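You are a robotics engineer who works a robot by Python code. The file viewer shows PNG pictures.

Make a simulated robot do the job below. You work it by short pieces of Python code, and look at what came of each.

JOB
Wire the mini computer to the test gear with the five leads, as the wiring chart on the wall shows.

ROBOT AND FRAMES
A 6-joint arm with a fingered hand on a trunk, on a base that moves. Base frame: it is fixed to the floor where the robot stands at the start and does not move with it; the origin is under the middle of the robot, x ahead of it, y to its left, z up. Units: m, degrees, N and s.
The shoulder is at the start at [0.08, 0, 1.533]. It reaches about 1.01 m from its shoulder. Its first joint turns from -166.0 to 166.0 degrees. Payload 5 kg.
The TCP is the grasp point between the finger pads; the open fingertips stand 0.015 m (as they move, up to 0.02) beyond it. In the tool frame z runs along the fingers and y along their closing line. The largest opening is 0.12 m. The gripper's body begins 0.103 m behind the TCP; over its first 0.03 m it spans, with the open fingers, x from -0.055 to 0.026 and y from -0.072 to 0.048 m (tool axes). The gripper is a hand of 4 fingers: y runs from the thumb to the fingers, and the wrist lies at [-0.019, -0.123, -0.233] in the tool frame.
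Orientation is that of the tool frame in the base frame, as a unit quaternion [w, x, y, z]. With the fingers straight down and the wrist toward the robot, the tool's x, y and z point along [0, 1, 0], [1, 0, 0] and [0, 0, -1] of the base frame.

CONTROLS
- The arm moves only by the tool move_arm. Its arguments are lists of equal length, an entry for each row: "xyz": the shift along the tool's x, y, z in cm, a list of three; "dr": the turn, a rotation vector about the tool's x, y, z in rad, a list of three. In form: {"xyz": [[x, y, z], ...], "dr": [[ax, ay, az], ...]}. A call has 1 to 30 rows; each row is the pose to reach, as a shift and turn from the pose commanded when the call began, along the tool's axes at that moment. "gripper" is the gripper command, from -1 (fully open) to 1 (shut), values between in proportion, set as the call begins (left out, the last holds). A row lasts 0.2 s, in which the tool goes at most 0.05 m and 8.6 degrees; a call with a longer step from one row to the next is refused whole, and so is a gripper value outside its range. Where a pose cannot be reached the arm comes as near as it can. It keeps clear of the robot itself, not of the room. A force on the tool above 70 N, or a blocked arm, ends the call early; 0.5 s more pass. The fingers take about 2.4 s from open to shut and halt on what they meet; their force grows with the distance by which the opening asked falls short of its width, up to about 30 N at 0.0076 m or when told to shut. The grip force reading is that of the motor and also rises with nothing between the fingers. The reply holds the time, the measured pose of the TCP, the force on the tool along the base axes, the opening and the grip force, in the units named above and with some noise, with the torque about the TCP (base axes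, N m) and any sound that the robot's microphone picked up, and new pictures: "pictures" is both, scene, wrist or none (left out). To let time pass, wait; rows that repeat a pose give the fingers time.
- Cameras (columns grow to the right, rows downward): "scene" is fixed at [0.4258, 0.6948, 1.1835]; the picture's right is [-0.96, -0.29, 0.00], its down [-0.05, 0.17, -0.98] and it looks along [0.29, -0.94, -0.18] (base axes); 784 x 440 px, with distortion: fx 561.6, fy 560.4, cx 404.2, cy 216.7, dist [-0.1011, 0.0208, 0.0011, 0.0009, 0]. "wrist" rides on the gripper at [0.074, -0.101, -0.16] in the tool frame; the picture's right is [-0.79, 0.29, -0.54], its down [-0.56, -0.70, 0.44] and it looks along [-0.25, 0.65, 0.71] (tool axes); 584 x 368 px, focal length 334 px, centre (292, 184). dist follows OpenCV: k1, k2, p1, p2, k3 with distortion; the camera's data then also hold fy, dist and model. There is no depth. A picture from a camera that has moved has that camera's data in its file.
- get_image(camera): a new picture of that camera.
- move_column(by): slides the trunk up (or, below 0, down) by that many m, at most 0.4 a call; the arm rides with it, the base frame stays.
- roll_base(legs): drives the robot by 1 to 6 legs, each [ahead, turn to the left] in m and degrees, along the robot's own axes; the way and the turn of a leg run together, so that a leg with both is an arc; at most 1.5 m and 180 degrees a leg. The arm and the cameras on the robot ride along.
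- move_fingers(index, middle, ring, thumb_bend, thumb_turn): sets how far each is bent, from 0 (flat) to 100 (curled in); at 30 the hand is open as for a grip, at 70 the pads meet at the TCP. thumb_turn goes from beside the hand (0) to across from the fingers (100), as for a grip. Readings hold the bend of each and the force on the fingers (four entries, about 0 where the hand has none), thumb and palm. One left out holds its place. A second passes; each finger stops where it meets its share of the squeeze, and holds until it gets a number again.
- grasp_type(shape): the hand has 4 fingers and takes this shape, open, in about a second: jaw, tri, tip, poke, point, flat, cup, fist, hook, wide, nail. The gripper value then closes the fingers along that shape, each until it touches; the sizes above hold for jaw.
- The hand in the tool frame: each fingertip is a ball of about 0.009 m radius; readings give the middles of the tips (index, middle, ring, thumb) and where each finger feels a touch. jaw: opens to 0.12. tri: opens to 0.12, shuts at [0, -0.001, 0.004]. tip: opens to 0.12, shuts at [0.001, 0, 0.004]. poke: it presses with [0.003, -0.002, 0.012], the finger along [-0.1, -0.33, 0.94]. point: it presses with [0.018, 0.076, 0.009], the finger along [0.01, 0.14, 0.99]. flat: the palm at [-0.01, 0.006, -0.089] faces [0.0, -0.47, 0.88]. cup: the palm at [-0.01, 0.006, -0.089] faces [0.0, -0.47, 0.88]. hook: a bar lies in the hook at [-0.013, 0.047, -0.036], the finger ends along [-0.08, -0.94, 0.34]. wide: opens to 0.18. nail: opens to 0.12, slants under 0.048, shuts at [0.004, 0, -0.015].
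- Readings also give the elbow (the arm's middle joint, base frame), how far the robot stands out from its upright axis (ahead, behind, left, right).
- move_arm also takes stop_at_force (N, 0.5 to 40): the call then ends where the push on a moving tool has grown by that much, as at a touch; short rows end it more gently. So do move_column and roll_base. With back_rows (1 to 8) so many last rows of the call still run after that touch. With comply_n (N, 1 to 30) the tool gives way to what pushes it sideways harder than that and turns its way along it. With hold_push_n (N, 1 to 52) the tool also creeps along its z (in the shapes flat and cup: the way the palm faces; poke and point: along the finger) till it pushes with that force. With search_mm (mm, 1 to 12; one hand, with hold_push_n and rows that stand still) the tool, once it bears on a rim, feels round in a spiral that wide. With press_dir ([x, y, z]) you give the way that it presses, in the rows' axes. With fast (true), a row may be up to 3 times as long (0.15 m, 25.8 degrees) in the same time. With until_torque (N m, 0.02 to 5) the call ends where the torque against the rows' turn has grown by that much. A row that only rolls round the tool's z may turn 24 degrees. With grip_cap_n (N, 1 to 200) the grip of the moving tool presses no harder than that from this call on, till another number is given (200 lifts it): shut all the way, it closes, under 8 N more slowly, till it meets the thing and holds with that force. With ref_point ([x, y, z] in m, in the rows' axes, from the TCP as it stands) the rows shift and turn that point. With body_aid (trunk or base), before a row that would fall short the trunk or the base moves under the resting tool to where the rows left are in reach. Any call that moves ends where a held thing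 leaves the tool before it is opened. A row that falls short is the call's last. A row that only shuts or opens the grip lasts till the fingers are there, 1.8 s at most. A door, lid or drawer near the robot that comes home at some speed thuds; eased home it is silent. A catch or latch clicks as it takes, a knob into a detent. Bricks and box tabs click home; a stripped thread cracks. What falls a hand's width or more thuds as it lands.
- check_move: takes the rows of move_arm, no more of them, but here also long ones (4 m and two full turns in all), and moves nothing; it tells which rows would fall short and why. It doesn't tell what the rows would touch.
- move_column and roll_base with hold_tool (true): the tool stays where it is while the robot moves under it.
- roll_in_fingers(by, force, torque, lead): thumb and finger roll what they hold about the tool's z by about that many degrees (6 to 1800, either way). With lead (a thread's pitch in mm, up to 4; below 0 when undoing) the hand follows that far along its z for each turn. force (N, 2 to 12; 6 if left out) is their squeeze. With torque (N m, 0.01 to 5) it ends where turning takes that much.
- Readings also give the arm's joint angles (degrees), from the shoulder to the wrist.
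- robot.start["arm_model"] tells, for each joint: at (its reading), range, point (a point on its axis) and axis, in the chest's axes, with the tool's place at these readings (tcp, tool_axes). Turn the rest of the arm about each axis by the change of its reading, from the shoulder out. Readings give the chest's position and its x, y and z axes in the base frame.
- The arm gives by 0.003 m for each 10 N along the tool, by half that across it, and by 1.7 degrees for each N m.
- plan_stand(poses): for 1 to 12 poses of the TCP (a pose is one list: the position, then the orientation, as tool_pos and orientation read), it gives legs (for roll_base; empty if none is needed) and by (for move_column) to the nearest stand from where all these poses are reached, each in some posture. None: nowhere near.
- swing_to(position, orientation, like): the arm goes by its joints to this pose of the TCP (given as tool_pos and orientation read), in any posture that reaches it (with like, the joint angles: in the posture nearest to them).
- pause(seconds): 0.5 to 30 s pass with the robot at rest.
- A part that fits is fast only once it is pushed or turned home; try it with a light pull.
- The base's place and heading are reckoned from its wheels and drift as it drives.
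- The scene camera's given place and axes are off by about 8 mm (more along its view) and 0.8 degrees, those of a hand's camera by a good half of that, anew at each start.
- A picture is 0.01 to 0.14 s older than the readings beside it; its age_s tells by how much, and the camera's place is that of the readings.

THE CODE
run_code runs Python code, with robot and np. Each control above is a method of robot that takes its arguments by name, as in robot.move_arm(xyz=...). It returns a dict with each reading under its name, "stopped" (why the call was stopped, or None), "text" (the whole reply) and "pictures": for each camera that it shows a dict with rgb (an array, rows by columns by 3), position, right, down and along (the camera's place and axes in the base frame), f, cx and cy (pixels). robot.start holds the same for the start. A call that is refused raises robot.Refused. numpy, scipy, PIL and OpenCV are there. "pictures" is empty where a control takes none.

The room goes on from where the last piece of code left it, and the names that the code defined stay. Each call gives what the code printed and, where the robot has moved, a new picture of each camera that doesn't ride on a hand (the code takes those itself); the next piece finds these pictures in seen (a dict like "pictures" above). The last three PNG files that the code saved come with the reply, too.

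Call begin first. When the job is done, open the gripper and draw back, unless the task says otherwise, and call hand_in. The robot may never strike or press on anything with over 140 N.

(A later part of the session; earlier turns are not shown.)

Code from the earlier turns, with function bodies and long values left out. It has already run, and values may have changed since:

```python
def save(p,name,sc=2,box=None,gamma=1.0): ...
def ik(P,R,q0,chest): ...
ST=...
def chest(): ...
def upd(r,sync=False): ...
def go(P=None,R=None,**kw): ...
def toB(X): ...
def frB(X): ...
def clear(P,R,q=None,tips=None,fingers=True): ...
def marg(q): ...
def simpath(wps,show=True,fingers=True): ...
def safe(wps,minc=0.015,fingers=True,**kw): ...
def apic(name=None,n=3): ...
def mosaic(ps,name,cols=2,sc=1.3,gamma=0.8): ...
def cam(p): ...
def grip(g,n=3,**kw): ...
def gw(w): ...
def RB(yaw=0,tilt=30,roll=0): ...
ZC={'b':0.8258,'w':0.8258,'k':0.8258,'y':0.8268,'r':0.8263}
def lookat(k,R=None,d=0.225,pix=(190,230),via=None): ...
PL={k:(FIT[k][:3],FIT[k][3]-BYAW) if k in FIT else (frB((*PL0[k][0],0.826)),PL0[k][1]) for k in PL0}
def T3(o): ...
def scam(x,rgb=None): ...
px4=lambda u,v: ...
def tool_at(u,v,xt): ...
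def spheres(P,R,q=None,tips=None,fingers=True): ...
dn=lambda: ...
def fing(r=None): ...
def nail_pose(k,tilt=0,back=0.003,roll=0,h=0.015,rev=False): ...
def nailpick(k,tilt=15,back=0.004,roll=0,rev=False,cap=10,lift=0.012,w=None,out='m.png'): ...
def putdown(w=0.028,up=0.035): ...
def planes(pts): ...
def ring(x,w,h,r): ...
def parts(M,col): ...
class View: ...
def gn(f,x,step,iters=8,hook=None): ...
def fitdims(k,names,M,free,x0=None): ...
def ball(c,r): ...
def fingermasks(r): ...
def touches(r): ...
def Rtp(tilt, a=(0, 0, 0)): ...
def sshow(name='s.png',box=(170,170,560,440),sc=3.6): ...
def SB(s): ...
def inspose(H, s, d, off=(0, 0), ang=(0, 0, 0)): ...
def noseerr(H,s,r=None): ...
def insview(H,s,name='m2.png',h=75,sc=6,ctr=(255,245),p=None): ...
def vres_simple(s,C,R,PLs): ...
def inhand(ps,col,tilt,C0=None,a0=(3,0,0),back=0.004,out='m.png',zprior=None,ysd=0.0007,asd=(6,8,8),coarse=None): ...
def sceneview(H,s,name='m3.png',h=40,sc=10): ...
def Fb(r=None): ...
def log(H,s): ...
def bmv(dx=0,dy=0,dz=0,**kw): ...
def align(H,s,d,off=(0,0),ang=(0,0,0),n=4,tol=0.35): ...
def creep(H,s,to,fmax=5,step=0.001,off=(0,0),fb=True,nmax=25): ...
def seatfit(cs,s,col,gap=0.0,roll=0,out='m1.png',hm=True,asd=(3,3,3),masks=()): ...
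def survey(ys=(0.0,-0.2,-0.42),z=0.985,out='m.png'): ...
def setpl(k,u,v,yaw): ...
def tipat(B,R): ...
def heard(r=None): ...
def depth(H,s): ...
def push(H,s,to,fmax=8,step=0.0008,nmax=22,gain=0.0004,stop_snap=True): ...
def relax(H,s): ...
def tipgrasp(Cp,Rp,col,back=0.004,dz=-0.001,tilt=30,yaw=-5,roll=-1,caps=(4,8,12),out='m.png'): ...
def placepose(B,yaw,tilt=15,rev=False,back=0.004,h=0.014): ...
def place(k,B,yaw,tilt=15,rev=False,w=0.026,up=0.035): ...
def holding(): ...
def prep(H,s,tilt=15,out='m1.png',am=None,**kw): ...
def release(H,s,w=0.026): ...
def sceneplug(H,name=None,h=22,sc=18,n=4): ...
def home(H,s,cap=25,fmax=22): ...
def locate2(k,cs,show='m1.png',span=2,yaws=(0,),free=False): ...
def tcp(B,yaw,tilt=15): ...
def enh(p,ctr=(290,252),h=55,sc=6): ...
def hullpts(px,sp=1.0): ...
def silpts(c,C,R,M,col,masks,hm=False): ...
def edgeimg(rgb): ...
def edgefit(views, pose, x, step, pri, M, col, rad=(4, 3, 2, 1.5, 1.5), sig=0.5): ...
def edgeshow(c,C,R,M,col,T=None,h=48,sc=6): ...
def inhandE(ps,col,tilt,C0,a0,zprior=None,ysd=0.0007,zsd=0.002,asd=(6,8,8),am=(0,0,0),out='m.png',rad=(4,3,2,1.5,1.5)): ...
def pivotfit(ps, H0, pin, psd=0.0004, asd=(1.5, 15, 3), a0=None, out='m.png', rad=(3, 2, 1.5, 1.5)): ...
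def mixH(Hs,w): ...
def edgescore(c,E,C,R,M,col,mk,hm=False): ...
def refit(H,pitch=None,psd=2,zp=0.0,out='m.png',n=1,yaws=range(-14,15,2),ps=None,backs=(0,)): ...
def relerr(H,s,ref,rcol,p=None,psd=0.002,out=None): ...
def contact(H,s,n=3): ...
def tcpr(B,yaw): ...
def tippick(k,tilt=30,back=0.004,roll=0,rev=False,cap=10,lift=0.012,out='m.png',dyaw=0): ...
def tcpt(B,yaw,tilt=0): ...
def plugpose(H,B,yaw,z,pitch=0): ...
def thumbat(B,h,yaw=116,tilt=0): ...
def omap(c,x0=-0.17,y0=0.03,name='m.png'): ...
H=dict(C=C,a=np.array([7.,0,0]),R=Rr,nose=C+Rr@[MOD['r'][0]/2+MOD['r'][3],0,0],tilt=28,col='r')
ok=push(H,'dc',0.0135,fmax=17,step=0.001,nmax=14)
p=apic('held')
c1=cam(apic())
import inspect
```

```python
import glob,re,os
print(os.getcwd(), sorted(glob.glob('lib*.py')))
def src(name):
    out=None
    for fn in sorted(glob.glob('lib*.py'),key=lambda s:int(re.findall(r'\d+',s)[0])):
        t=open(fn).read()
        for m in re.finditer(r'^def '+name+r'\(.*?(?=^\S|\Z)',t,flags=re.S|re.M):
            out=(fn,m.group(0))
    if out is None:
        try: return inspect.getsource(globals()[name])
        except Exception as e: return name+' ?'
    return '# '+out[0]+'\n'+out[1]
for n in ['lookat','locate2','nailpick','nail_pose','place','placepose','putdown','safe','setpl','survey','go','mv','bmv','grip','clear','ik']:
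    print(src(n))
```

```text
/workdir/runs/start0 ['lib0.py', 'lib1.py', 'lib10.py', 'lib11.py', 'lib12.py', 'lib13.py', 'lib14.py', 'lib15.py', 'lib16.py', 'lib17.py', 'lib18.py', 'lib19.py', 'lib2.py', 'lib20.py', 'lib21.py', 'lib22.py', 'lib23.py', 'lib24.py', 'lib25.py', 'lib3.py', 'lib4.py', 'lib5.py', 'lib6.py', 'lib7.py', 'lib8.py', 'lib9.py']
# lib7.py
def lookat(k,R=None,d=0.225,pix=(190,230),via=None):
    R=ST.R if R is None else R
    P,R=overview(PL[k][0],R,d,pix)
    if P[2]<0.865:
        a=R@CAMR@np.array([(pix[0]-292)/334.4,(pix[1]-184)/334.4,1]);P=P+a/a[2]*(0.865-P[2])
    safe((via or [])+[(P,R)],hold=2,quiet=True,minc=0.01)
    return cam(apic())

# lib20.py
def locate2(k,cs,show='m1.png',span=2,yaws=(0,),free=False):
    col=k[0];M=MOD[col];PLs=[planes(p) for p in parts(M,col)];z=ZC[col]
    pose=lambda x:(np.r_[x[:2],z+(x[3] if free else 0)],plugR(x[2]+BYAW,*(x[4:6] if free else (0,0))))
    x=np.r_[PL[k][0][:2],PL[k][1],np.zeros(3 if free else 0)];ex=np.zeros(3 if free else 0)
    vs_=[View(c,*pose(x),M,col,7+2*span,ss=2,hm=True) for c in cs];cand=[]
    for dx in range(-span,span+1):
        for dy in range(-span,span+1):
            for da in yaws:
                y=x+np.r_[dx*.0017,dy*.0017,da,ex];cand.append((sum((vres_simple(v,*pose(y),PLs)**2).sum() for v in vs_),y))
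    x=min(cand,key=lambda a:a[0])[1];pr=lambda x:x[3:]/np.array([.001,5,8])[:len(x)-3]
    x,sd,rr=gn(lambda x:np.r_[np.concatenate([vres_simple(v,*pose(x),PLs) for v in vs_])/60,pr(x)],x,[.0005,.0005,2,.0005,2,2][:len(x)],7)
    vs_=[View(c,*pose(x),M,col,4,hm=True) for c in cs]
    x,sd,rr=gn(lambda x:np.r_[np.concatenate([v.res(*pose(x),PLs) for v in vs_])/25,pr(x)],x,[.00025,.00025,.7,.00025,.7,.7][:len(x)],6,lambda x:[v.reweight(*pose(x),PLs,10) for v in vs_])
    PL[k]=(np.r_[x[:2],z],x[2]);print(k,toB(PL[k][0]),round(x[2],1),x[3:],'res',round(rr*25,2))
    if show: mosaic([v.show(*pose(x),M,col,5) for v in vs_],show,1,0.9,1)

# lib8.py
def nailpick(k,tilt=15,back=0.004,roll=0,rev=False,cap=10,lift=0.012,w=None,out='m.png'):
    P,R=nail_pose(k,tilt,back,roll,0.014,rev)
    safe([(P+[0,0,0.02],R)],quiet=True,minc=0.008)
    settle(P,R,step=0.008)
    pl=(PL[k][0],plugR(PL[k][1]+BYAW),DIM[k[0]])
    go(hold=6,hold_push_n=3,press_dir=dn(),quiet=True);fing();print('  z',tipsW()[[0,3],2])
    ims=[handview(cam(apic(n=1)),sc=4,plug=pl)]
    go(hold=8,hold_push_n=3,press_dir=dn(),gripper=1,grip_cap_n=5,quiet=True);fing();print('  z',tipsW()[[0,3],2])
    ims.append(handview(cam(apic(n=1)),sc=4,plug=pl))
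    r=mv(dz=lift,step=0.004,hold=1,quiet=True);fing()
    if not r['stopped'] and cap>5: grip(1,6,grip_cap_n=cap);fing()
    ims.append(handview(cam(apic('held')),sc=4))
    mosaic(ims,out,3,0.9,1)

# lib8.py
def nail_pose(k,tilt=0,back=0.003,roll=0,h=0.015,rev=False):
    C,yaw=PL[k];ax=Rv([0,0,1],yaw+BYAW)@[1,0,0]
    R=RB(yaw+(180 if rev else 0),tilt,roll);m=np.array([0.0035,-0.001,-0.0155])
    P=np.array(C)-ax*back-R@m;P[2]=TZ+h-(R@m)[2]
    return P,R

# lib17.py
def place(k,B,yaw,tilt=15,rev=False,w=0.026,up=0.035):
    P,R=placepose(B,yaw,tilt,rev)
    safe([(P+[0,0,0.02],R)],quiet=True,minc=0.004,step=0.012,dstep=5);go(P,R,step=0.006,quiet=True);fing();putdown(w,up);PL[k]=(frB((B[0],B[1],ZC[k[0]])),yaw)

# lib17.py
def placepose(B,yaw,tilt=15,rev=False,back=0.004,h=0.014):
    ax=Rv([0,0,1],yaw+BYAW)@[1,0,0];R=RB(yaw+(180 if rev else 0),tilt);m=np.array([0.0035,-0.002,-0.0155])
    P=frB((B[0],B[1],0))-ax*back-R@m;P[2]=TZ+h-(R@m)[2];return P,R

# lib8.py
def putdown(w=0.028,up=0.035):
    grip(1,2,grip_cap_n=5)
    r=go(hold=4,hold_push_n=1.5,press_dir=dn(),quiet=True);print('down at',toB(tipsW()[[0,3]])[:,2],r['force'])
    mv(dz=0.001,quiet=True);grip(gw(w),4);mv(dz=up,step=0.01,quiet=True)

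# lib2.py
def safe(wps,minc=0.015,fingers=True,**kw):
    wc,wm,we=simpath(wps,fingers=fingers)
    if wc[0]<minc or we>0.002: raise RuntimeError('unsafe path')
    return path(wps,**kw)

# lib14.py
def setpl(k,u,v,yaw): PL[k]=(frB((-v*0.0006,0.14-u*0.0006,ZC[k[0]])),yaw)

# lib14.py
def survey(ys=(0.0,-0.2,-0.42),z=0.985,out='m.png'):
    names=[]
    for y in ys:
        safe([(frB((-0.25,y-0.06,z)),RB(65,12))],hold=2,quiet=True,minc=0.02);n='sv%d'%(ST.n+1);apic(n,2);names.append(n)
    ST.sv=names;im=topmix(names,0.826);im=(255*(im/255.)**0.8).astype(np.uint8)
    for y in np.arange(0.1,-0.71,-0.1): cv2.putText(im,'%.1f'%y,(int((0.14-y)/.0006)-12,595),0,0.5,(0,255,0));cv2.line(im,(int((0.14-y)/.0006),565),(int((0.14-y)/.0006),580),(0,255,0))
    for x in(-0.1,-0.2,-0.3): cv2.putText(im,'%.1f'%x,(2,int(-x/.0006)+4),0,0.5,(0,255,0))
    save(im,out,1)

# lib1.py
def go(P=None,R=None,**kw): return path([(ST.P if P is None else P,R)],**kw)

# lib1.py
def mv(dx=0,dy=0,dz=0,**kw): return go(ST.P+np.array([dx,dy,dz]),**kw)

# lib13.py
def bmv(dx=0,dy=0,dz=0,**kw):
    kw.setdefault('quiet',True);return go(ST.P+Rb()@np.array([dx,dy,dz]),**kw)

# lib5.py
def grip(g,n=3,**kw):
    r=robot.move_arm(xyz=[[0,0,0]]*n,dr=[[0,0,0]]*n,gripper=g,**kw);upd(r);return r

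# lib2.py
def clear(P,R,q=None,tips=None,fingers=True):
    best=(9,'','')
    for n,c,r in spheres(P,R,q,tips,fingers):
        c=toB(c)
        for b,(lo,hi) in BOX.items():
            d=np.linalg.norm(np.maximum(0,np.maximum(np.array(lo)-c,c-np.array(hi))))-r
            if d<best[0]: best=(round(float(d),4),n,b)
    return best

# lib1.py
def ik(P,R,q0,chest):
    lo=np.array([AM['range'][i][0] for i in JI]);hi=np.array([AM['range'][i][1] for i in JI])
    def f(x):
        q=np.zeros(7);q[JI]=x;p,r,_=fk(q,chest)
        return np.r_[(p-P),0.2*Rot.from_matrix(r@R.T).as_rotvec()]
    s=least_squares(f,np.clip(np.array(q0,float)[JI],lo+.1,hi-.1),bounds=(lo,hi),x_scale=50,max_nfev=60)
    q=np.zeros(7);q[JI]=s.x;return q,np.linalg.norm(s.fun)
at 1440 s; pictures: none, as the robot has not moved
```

```python
setpl('k1',270,135,14); setpl('k2',491,435,-90)
survey((0.0,-0.2))
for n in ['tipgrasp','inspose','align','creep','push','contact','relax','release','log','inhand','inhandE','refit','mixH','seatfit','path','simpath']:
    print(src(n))
```

```text
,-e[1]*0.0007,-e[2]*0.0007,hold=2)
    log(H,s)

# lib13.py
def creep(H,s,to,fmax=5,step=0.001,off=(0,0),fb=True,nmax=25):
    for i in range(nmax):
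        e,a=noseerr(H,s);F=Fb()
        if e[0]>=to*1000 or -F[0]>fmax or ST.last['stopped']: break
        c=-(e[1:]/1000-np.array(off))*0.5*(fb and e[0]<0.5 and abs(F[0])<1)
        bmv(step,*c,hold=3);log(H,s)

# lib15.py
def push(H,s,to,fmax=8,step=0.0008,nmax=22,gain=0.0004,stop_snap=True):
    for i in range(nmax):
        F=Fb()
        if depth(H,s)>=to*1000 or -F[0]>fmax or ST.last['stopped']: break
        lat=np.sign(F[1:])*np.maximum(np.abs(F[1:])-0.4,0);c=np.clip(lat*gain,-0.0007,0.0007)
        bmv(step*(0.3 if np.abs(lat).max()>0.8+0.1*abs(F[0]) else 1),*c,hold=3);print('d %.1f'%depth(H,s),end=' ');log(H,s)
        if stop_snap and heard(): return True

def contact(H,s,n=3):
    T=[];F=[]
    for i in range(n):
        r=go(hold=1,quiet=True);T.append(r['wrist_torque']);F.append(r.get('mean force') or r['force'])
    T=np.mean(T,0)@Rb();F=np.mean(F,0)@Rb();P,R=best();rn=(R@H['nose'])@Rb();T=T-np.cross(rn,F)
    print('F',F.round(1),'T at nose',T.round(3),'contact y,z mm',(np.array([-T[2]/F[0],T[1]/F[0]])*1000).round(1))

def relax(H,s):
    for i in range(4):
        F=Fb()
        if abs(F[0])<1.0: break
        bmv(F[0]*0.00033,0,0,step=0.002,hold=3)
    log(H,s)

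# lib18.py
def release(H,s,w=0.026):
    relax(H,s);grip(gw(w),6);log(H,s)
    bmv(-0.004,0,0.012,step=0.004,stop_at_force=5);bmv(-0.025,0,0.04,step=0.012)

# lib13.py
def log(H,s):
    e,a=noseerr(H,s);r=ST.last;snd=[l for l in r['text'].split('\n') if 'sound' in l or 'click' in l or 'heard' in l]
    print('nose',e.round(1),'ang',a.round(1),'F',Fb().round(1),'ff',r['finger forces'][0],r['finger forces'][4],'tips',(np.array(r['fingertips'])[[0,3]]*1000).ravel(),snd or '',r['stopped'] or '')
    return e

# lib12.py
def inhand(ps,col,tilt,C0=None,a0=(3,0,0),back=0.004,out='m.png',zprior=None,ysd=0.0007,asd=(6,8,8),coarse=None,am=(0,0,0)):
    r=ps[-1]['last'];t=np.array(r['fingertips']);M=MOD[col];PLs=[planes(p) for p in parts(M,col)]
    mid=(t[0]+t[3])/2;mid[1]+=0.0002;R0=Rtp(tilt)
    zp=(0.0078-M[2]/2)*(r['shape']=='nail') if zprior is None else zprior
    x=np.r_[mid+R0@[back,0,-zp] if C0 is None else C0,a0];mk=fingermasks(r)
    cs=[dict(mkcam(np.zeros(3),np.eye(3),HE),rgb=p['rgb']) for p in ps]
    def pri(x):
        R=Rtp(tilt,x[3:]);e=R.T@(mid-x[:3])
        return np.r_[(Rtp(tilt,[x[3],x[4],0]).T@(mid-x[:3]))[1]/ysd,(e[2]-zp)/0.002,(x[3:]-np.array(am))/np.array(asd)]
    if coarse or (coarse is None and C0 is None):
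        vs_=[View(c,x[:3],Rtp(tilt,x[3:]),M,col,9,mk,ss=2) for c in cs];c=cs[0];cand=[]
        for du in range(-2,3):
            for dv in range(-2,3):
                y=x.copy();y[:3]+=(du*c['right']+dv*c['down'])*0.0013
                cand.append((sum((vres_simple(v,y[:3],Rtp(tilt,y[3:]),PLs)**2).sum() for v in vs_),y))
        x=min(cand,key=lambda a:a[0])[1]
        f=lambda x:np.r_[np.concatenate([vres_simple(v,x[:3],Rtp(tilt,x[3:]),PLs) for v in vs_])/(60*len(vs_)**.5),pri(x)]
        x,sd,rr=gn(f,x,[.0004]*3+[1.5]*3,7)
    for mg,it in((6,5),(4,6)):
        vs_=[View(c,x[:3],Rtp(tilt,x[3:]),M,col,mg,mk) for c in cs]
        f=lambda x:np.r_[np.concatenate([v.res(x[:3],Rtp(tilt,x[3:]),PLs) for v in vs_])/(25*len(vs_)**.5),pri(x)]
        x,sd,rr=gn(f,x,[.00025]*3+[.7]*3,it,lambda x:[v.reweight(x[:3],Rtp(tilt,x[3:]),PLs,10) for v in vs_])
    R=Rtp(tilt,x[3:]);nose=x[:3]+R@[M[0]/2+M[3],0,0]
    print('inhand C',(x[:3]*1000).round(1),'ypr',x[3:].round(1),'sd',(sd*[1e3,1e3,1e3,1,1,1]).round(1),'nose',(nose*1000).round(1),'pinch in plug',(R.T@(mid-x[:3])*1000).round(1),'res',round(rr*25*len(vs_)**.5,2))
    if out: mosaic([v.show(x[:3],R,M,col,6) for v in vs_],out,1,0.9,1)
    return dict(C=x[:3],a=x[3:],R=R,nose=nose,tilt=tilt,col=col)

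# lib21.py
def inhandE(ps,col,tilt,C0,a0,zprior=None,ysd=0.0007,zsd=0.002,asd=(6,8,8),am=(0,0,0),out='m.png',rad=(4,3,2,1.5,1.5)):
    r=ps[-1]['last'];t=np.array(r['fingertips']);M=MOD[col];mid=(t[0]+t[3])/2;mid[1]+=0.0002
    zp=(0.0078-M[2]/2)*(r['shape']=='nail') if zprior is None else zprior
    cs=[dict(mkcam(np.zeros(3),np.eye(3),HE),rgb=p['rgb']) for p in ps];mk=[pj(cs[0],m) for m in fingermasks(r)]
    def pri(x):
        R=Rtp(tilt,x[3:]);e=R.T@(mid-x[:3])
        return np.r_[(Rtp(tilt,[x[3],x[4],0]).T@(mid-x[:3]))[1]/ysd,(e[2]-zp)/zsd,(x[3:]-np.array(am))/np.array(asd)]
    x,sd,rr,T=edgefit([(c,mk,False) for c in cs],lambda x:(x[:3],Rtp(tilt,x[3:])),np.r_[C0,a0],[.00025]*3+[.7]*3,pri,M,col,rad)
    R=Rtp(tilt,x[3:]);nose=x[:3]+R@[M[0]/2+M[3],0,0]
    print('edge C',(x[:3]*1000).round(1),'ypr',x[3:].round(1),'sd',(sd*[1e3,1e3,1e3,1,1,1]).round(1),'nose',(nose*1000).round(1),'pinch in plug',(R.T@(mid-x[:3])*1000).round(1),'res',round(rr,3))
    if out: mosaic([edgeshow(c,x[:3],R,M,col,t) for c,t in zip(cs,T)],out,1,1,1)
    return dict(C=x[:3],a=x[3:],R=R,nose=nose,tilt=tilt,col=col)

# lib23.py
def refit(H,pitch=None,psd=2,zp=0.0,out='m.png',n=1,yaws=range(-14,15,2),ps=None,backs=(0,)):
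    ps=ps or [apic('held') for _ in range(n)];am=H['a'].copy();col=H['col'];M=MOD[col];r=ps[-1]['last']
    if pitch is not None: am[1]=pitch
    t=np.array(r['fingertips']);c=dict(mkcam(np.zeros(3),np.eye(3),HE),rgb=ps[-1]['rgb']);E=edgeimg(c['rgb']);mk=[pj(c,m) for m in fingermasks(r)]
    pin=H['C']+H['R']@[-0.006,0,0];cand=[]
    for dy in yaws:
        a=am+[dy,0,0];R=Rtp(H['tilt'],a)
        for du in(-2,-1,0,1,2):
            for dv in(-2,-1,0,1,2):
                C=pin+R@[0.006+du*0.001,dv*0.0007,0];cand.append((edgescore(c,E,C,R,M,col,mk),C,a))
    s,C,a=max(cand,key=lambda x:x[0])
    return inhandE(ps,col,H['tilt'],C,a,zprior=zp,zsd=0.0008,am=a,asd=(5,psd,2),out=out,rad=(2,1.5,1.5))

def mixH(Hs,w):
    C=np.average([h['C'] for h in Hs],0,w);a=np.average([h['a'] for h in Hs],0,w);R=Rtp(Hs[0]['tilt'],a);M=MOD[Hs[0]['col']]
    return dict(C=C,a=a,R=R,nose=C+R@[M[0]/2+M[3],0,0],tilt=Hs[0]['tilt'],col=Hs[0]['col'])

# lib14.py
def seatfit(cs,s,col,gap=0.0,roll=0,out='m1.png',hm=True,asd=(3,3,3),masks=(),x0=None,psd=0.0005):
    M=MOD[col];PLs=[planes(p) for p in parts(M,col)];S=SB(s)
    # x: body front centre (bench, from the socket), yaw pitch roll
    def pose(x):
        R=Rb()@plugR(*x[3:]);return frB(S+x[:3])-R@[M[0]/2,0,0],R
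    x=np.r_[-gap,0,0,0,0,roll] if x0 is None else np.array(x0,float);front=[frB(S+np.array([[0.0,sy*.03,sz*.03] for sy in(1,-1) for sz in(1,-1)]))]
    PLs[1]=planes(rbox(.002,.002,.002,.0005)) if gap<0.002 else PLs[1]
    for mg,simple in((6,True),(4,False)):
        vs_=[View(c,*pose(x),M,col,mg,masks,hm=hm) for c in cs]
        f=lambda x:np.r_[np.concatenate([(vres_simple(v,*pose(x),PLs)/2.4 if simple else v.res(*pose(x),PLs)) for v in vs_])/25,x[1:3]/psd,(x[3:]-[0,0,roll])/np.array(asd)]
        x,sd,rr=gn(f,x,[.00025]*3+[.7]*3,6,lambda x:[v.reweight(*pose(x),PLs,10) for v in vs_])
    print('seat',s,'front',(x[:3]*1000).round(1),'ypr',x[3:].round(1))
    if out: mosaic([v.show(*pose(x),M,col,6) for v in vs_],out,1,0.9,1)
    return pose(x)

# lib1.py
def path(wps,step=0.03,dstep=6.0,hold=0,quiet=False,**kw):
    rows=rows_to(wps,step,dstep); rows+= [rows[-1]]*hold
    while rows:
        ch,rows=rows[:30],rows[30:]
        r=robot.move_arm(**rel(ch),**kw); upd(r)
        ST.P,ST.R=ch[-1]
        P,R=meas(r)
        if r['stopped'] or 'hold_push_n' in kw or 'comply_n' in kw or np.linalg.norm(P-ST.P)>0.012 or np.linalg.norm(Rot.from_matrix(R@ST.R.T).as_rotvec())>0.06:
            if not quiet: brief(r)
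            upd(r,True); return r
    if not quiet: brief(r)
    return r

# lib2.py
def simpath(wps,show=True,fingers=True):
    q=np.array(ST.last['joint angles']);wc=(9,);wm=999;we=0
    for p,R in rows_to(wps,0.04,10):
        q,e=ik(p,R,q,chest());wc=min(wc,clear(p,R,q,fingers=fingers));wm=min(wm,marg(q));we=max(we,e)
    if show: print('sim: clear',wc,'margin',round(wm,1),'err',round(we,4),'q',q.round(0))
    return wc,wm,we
at 1443 s; pictures: scene, m.png
```

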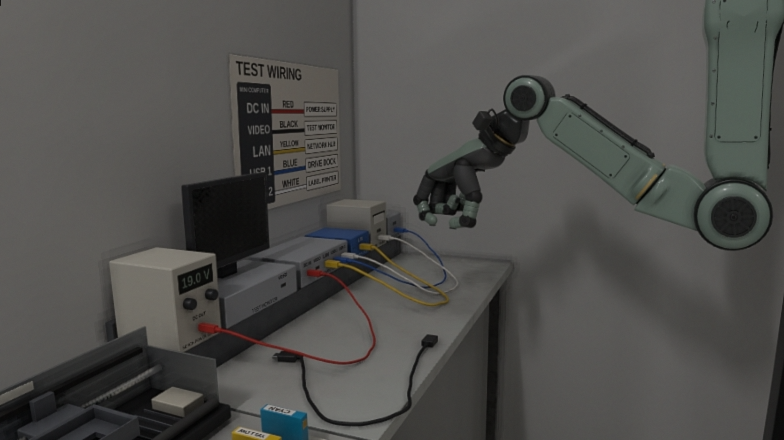

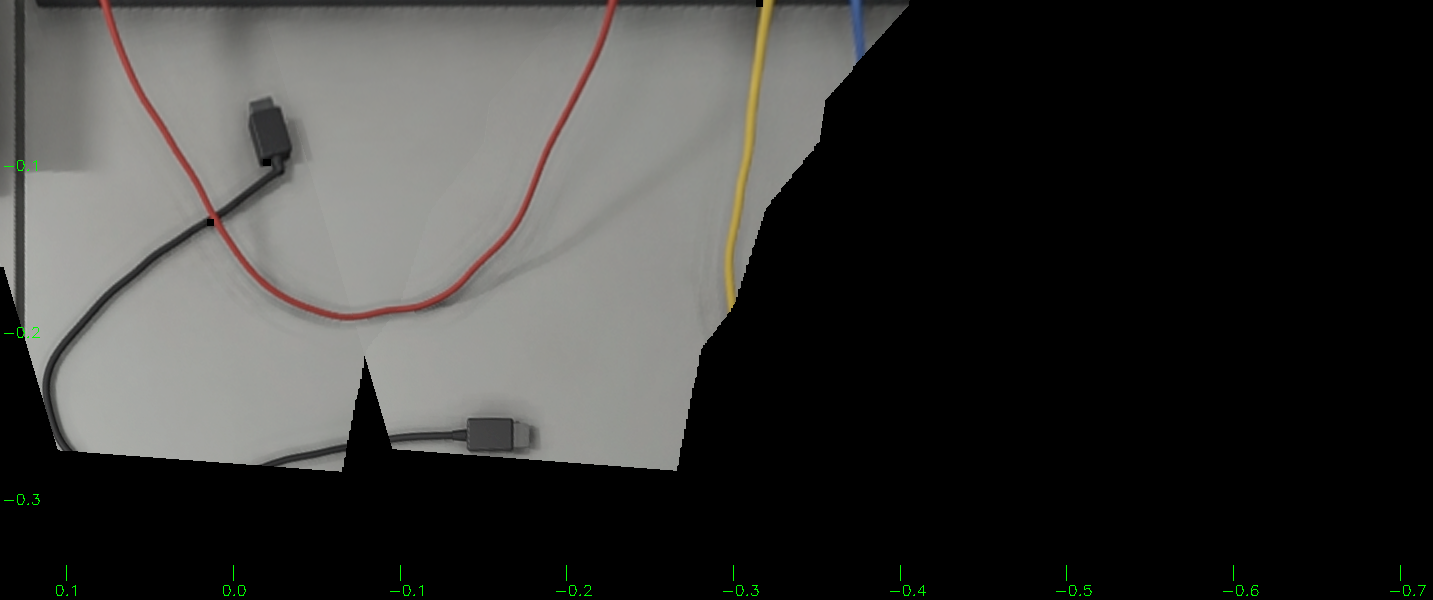

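```python
c=lookat('k2',RB(90,0)); print(toB(ST.P))
locate2('k2',[c],yaws=(-6,0,6),span=2)
save(c['rgb'],'m.png',1.6)
```

```text
sim: clear (0.0517, 'idx', 'table') margin 16.2 err 0.0 q [ -2. -14.   0. 119.  -2. -68.   4.]
[-0.2604 -0.2104  0.8663]
k2 [-0.2615 -0.1538  0.8262] -89.7 [] res 3.25
at 1444 s; pictures: scene, m1.png, m.png
```

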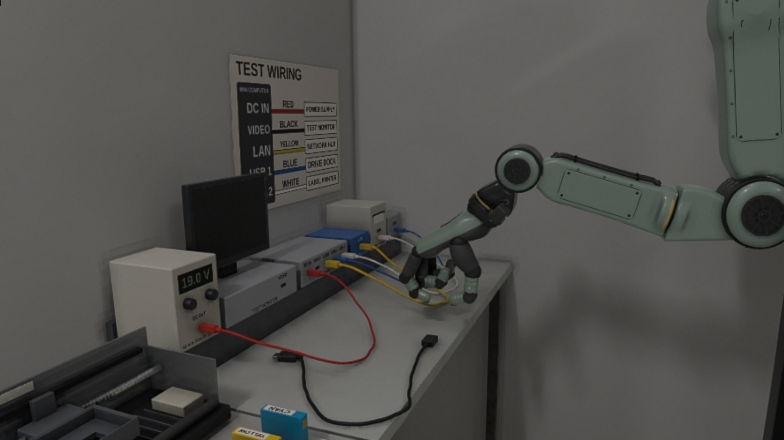

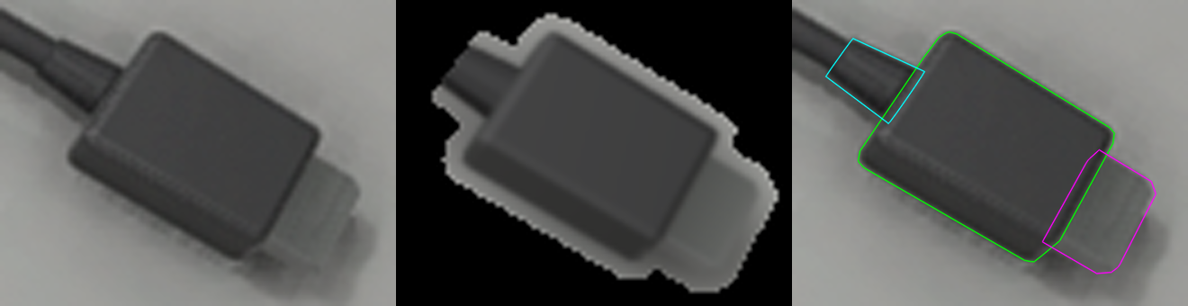

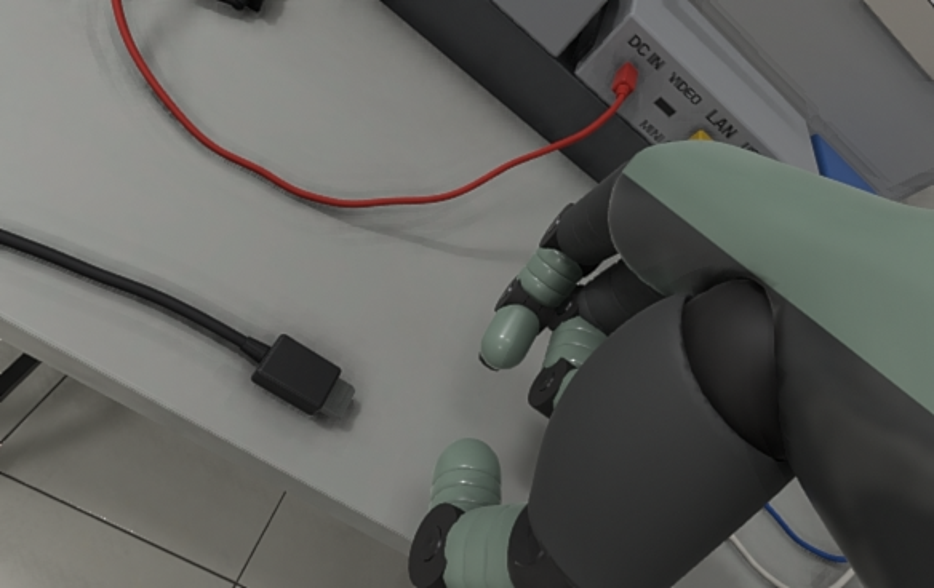

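```python
P,R=nail_pose('k2',0,0.002,0,0.014,True)
simpath([(P+[0,0,0.02],R),(P,R)])
for B,h in [((-0.14,-0.235),0),((-0.14,-0.235),15),((-0.12,-0.235),10)]:
    Pp,Rp=placepose(B,h,0,True,0.002)
    simpath([(P+[0,0,0.02],R),tcpr((-0.25,-0.245,0.85),-60),tcpr((-0.19,-0.245,0.85),-10),(Pp+[0,0,.02],Rp),(Pp,Rp)])
    for hh in(-35,-25,-10):
        Ps,Rs=placepose(B,hh,18,False)
        q,e=ik(Ps,Rs,[0,-14,0,110,60,-68,-60],chest());print(B,hh,q.round(0),round(e,4),round(marg(q),1),clear(Ps,Rs,q))
```

```text
sim: clear (0.0044, 'idx', 'table') margin 31.0 err 0.0 q [-13. -13.   0. 110. -10. -61.  16.]
sim: clear (0.0044, 'idx', 'table') margin 17.6 err 0.0 q [  13.   27.    0.   60.   36.  -94. -101.]
(-0.14, -0.235) -35 [-16.  25.   0.  60. 144. 105. -35.] 0.0 9.6 (0.0045, 'thumb', 'table')
(-0.14, -0.235) -25 [-17.  20.   0.  67. 142. 102. -44.] 0.0 13.2 (0.0045, 'thumb', 'table')
(-0.14, -0.235) -10 [-17.  14.   0.  77. 140.  94. -58.] 0.0 20.6 (0.0045, 'thumb', 'table')
sim: clear (0.0044, 'idx', 'table') margin 12.7 err 0.0 q [  11.   32.    0.   51.   34.  -99. -114.]
(-0.14, -0.235) -35 [-16.  25.   0.  60. 144. 105. -35.] 0.0 9.6 (0.0045, 'thumb', 'table')
(-0.14, -0.235) -25 [-17.  20.   0.  67. 142. 102. -44.] 0.0 13.2 (0.0045, 'thumb', 'table')
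(-0.14, -0.235) -10 [-17.  14.   0.  77. 140.  94. -58.] 0.0 20.6 (0.0045, 'thumb', 'table')
sim: clear (0.0044, 'idx', 'table') margin 16.4 err 0.0 q [  11.   35.    0.   47.   35.  -95. -111.]
(-0.12, -0.235) -35 [-16.  29.   0.  54. 145. 103. -34.] 0.0 11.9 (0.0045, 'thumb', 'table')
(-0.12, -0.235) -25 [-16.  24.   0.  62. 142. 100. -43.] 0.0 15.1 (0.0045, 'thumb', 'table')
(-0.12, -0.235) -10 [-16.  17.   0.  72. -40. -93. 123.] 0.0 22.0 (0.0045, 'thumb', 'table')
at 1444 s; pictures: none, as the robot has not moved
```

```python
nailpick('k2',0,0.002,rev=True,cap=9)
```

```text
sim: clear (0.0244, 'idx', 'table') margin 31.0 err 0.0 q [-13. -13.   0. 113. -10. -65.  16.]
  tips [0.0035, 0.0245, -0.0144] [0.0031, -0.026, -0.0159] ff [2.8, 0.0, 0.0, 0.0, 0.3, 0.1] w 0.0309 ['touch: [[0.0092, 0.0208, -0.0059], -, -, [0.0024, -0.0247, -0.0058]]'] 
  z [0.8274 0.8286]
  tips [0.0049, 0.0154, -0.0148] [0.0026, -0.0195, -0.0172] ff [6.1, 0.0, 0.0, 0.0, 4.2, 0.0] w 0.0164 ['touch: [[0.0063, 0.0096, -0.013], -, -, [0.0031, -0.0101, -0.017]]'] 
  z [0.8268 0.8291]
  tips [0.0049, 0.0154, -0.0148] [0.0033, -0.0191, -0.0172] ff [3.4, 0.0, 0.0, 0.0, 3.5, 0.0] w 0.0163 ['touch: [[0.0054, 0.009, -0.0153], -, -, [0.0039, -0.0105, -0.0174]]'] 
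  tips [0.0048, 0.0153, -0.0145] [0.0033, -0.0191, -0.0172] ff [7.9, 0.0, 0.1, 0.1, 7.9, 0.0] w 0.0151 ['touch: [[0.0032, 0.008, -0.0122], -, -, [0.0024, -0.0116, -0.0164]]']
at 1454 s; pictures: scene, m.png
```

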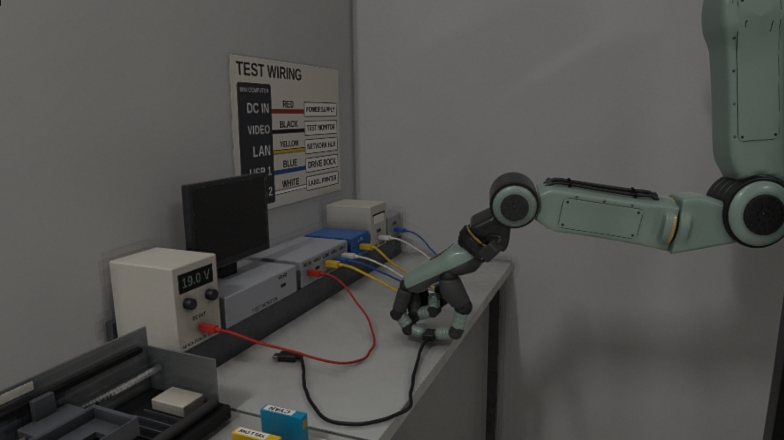

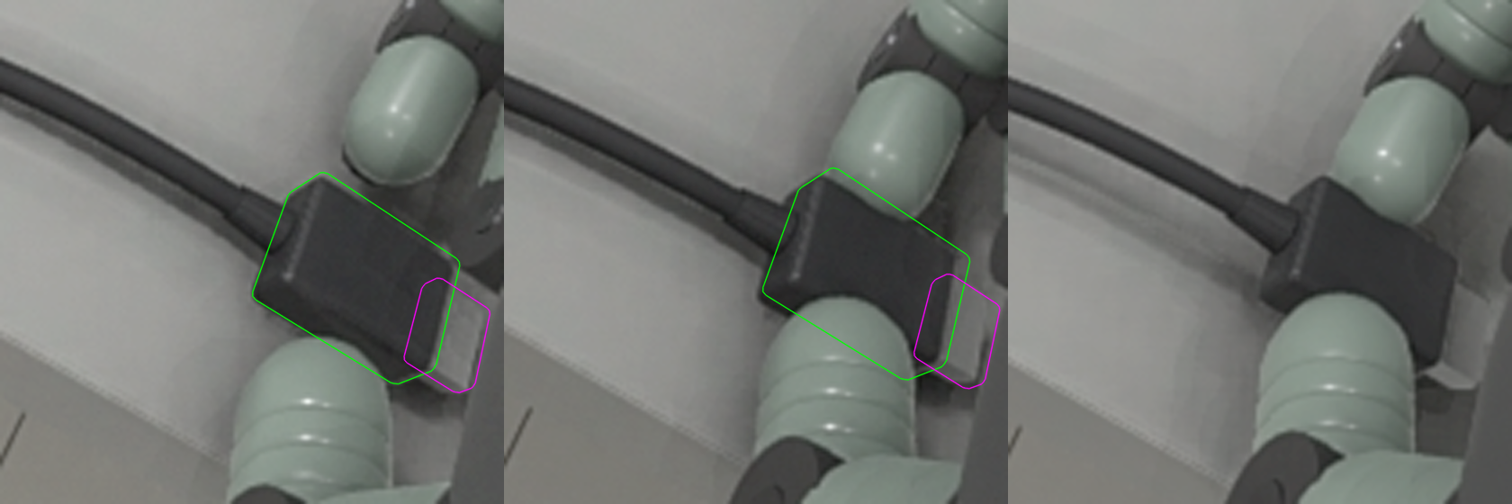

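```python
safe([tcpr((-0.258,-0.20,0.848),-85),tcpr((-0.245,-0.245,0.852),-60),tcpr((-0.215,-0.245,0.852),-25)],quiet=True,minc=0.004,step=0.012,dstep=5);fing()
a=apic()['rgb'];save(a,'m.png',1.6);sshow()
```

```text
sim: clear (0.0146, 'idx', 'table') margin 23.6 err 0.0 q [ 17.   8.   0.  91.  36. -91. -77.]
  tips [0.0048, 0.0153, -0.0145] [0.0018, -0.019, -0.0164] ff [7.5, 0.0, 0.0, 0.0, 7.4, 0.0] w 0.0141 ['touch: [[0.0037, 0.0079, -0.0129], -, -, [0.0027, -0.0118, -0.0157]]']
at 1457 s; pictures: scene, m.png, s.png
```

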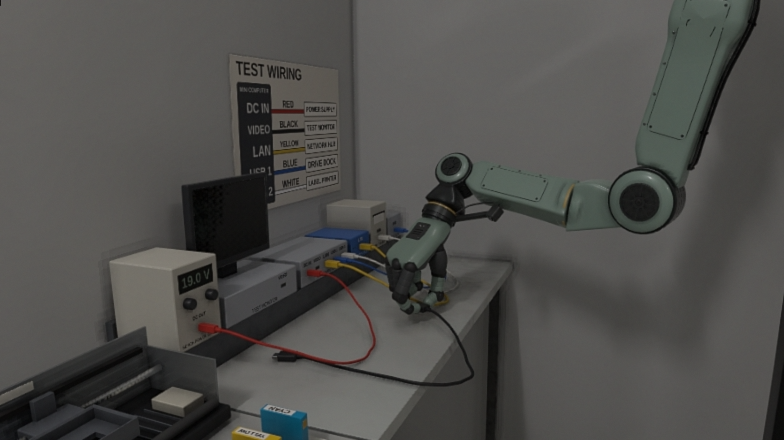

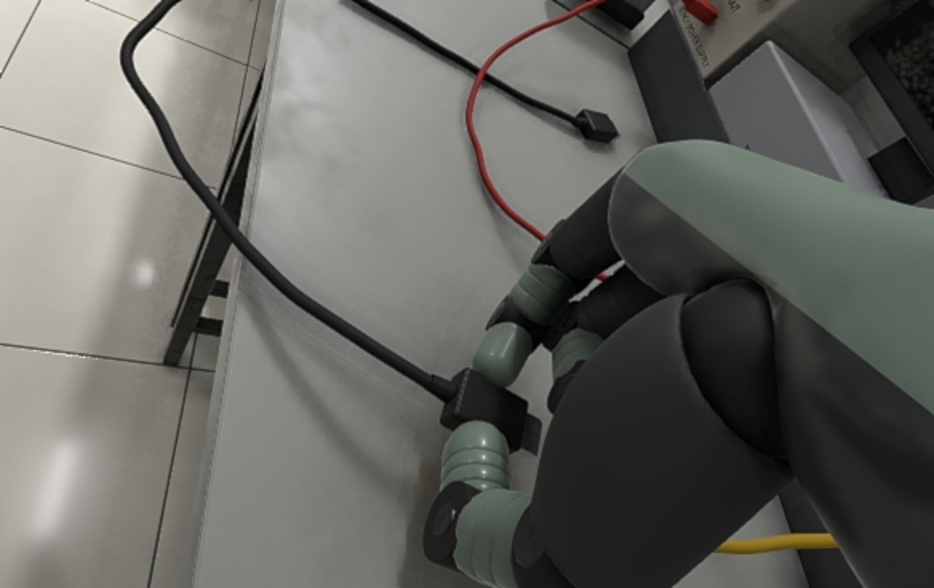

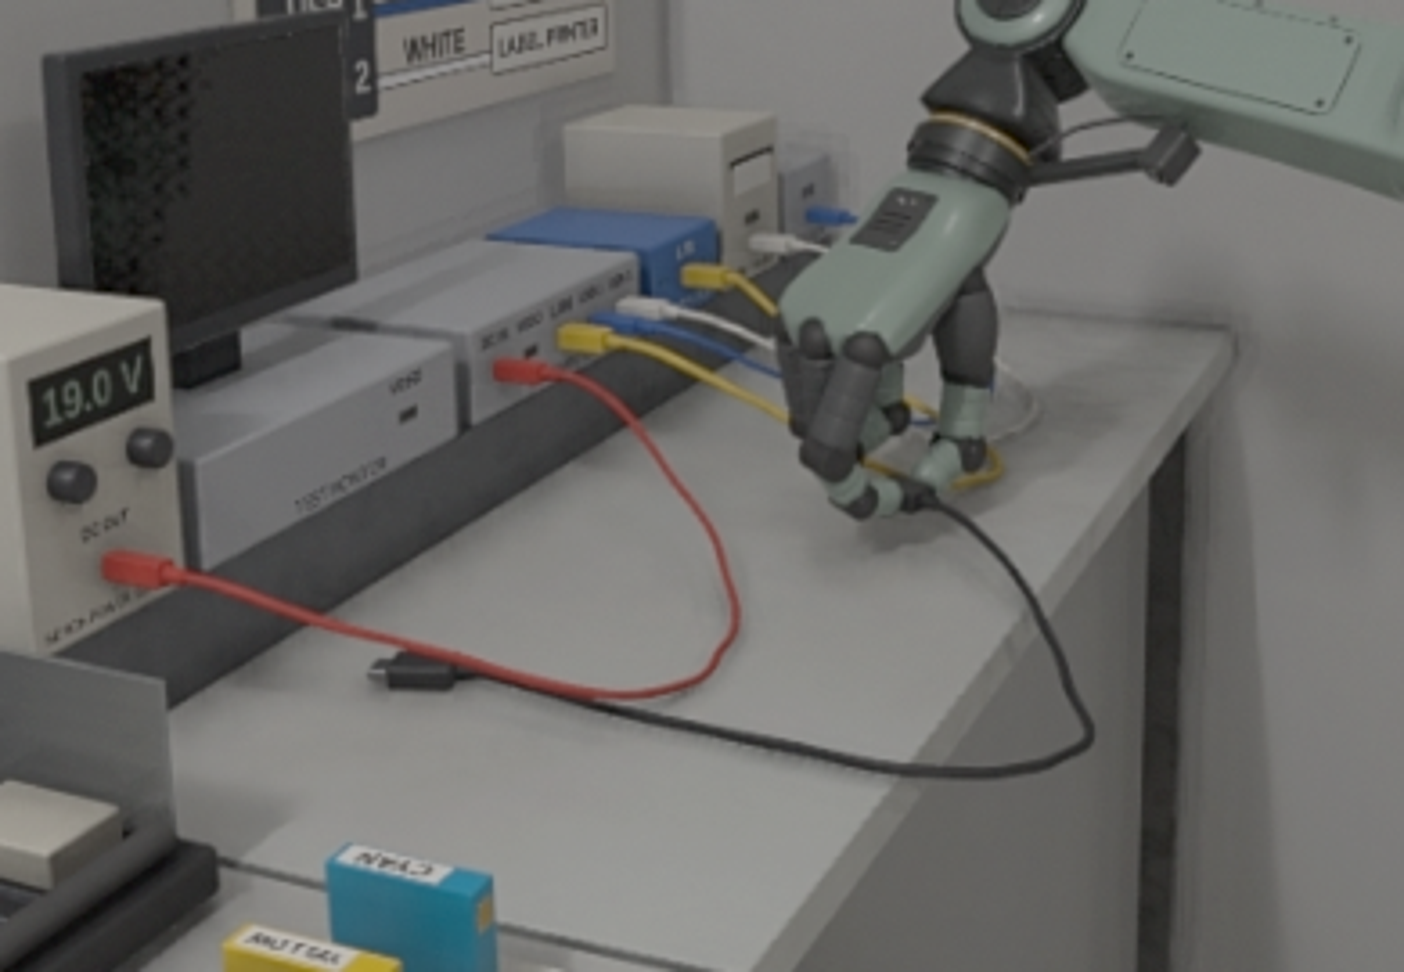

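```python
safe([tcpr((-0.17,-0.235,0.856),-18),tcpr((-0.135,-0.235,0.856),-15)],quiet=True,minc=0.004,step=0.012,dstep=5);fing();print(Fb())
a=apic()['rgb'];save(a,'m.png',1.6);sshow()
```

```text
sim: clear (0.024, 'idx', 'table') margin 22.6 err 0.0 q [ 13.  22.   0.  72.  37. -91. -85.]
  tips [0.0048, 0.0153, -0.0145] [0.0018, -0.019, -0.0164] ff [7.4, 0.1, 0.0, 0.1, 7.5, 0.0] w 0.0141 ['touch: [[0.0039, 0.0084, -0.012], -, -, [0.0032, -0.0118, -0.0153]]'] 
[ 0.5538 -0.6583 -0.7   ]
at 1459 s; pictures: scene, m.png, s.png
```

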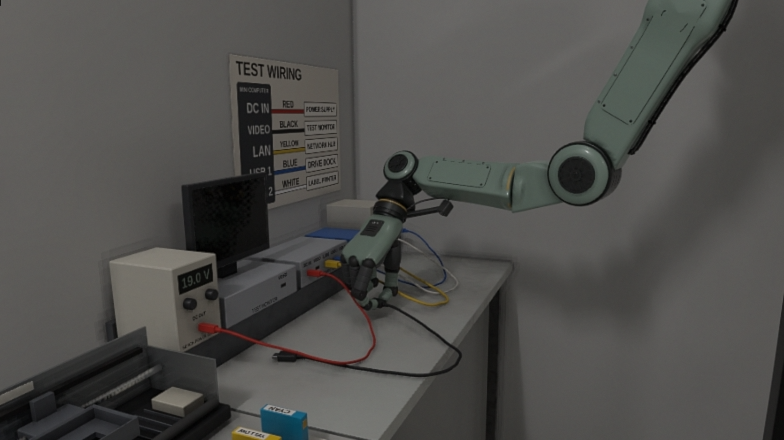

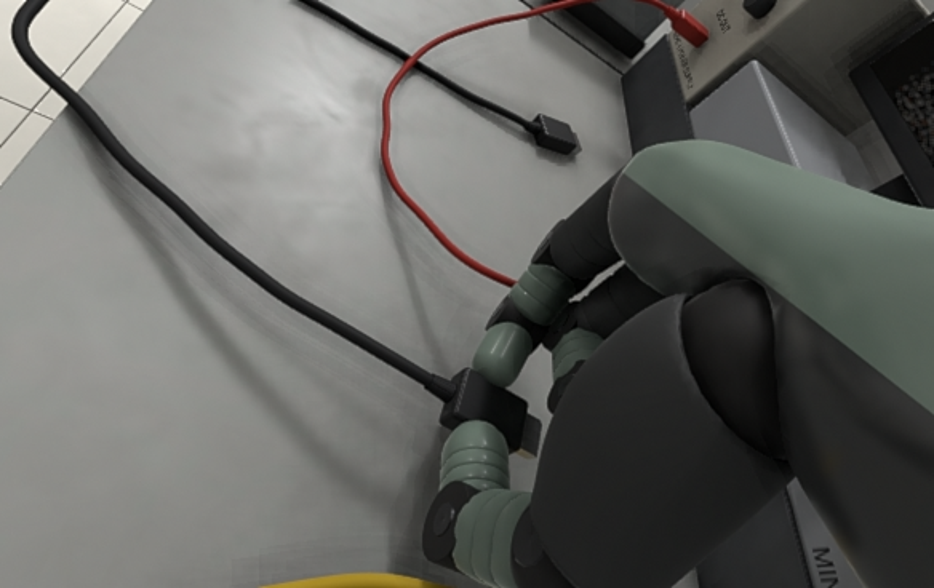

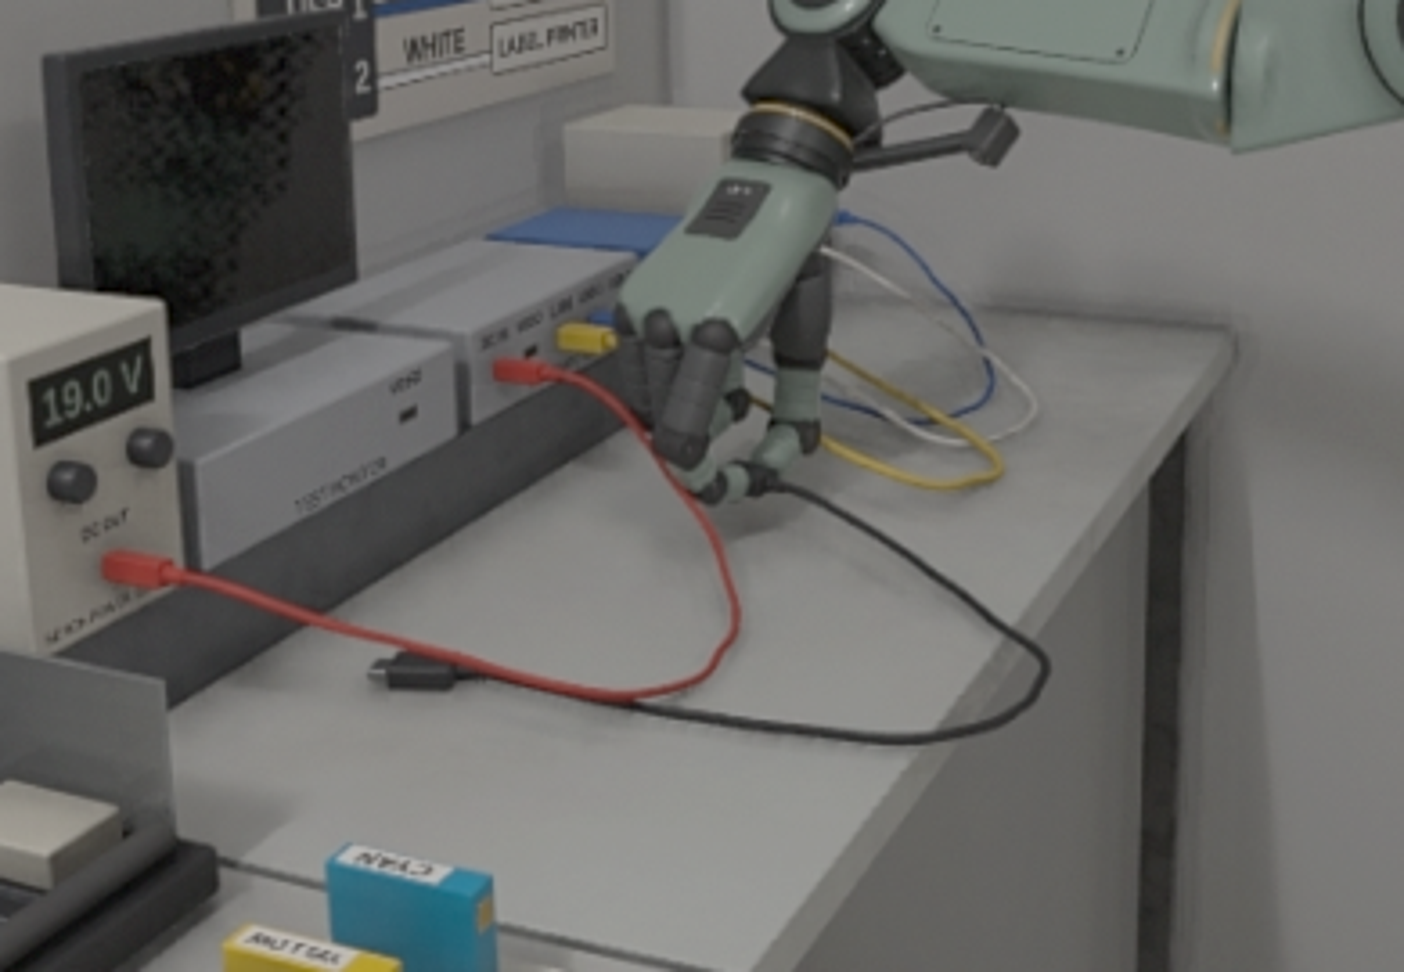

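```python
P,R=placepose((-0.14,-0.23),-18,0,True,0.002)
go(P+[0,0,0.008],R,step=0.006,quiet=True);fing();print(Fb());sshow('s1.png')
go(P,R,step=0.004,quiet=True);fing();print(Fb())
putdown(0.031,0.02);fing()
PL['k2']=(frB((-0.14,-0.23,ZC['k'])),-18)
a=apic()['rgb'];save(a,'m.png',1.6)
```

```text
tips [0.0048, 0.0153, -0.0145] [0.0033, -0.0193, -0.0164] ff [8.3, 0.0, 0.0, 0.1, 8.3, 0.0] w 0.0145 ['touch: [[0.003, 0.0079, -0.0136], -, -, [0.0025, -0.0108, -0.0155]]'] 
[ 0.3623 -0.7738 -0.5   ]
  tips [0.0048, 0.0153, -0.0145] [0.0033, -0.0193, -0.0164] ff [8.3, 0.0, 0.1, 0.0, 8.3, 0.0] w 0.0145 ['touch: [[0.0031, 0.0085, -0.0134], -, -, [0.0035, -0.0116, -0.0155]]'] 
[ 0.1313 -0.3908 -0.2   ]
down at [0.8278 0.8309] [0.2, -0.4, 0.0]
  tips [0.0036, 0.025, -0.0138] [0.0028, -0.0256, -0.0162] ff [0.0, 0.1, 0.0, 0.0, 0.0, 0.0] w 0.031 []
at 1466 s; pictures: scene, s1.png, m.png
```

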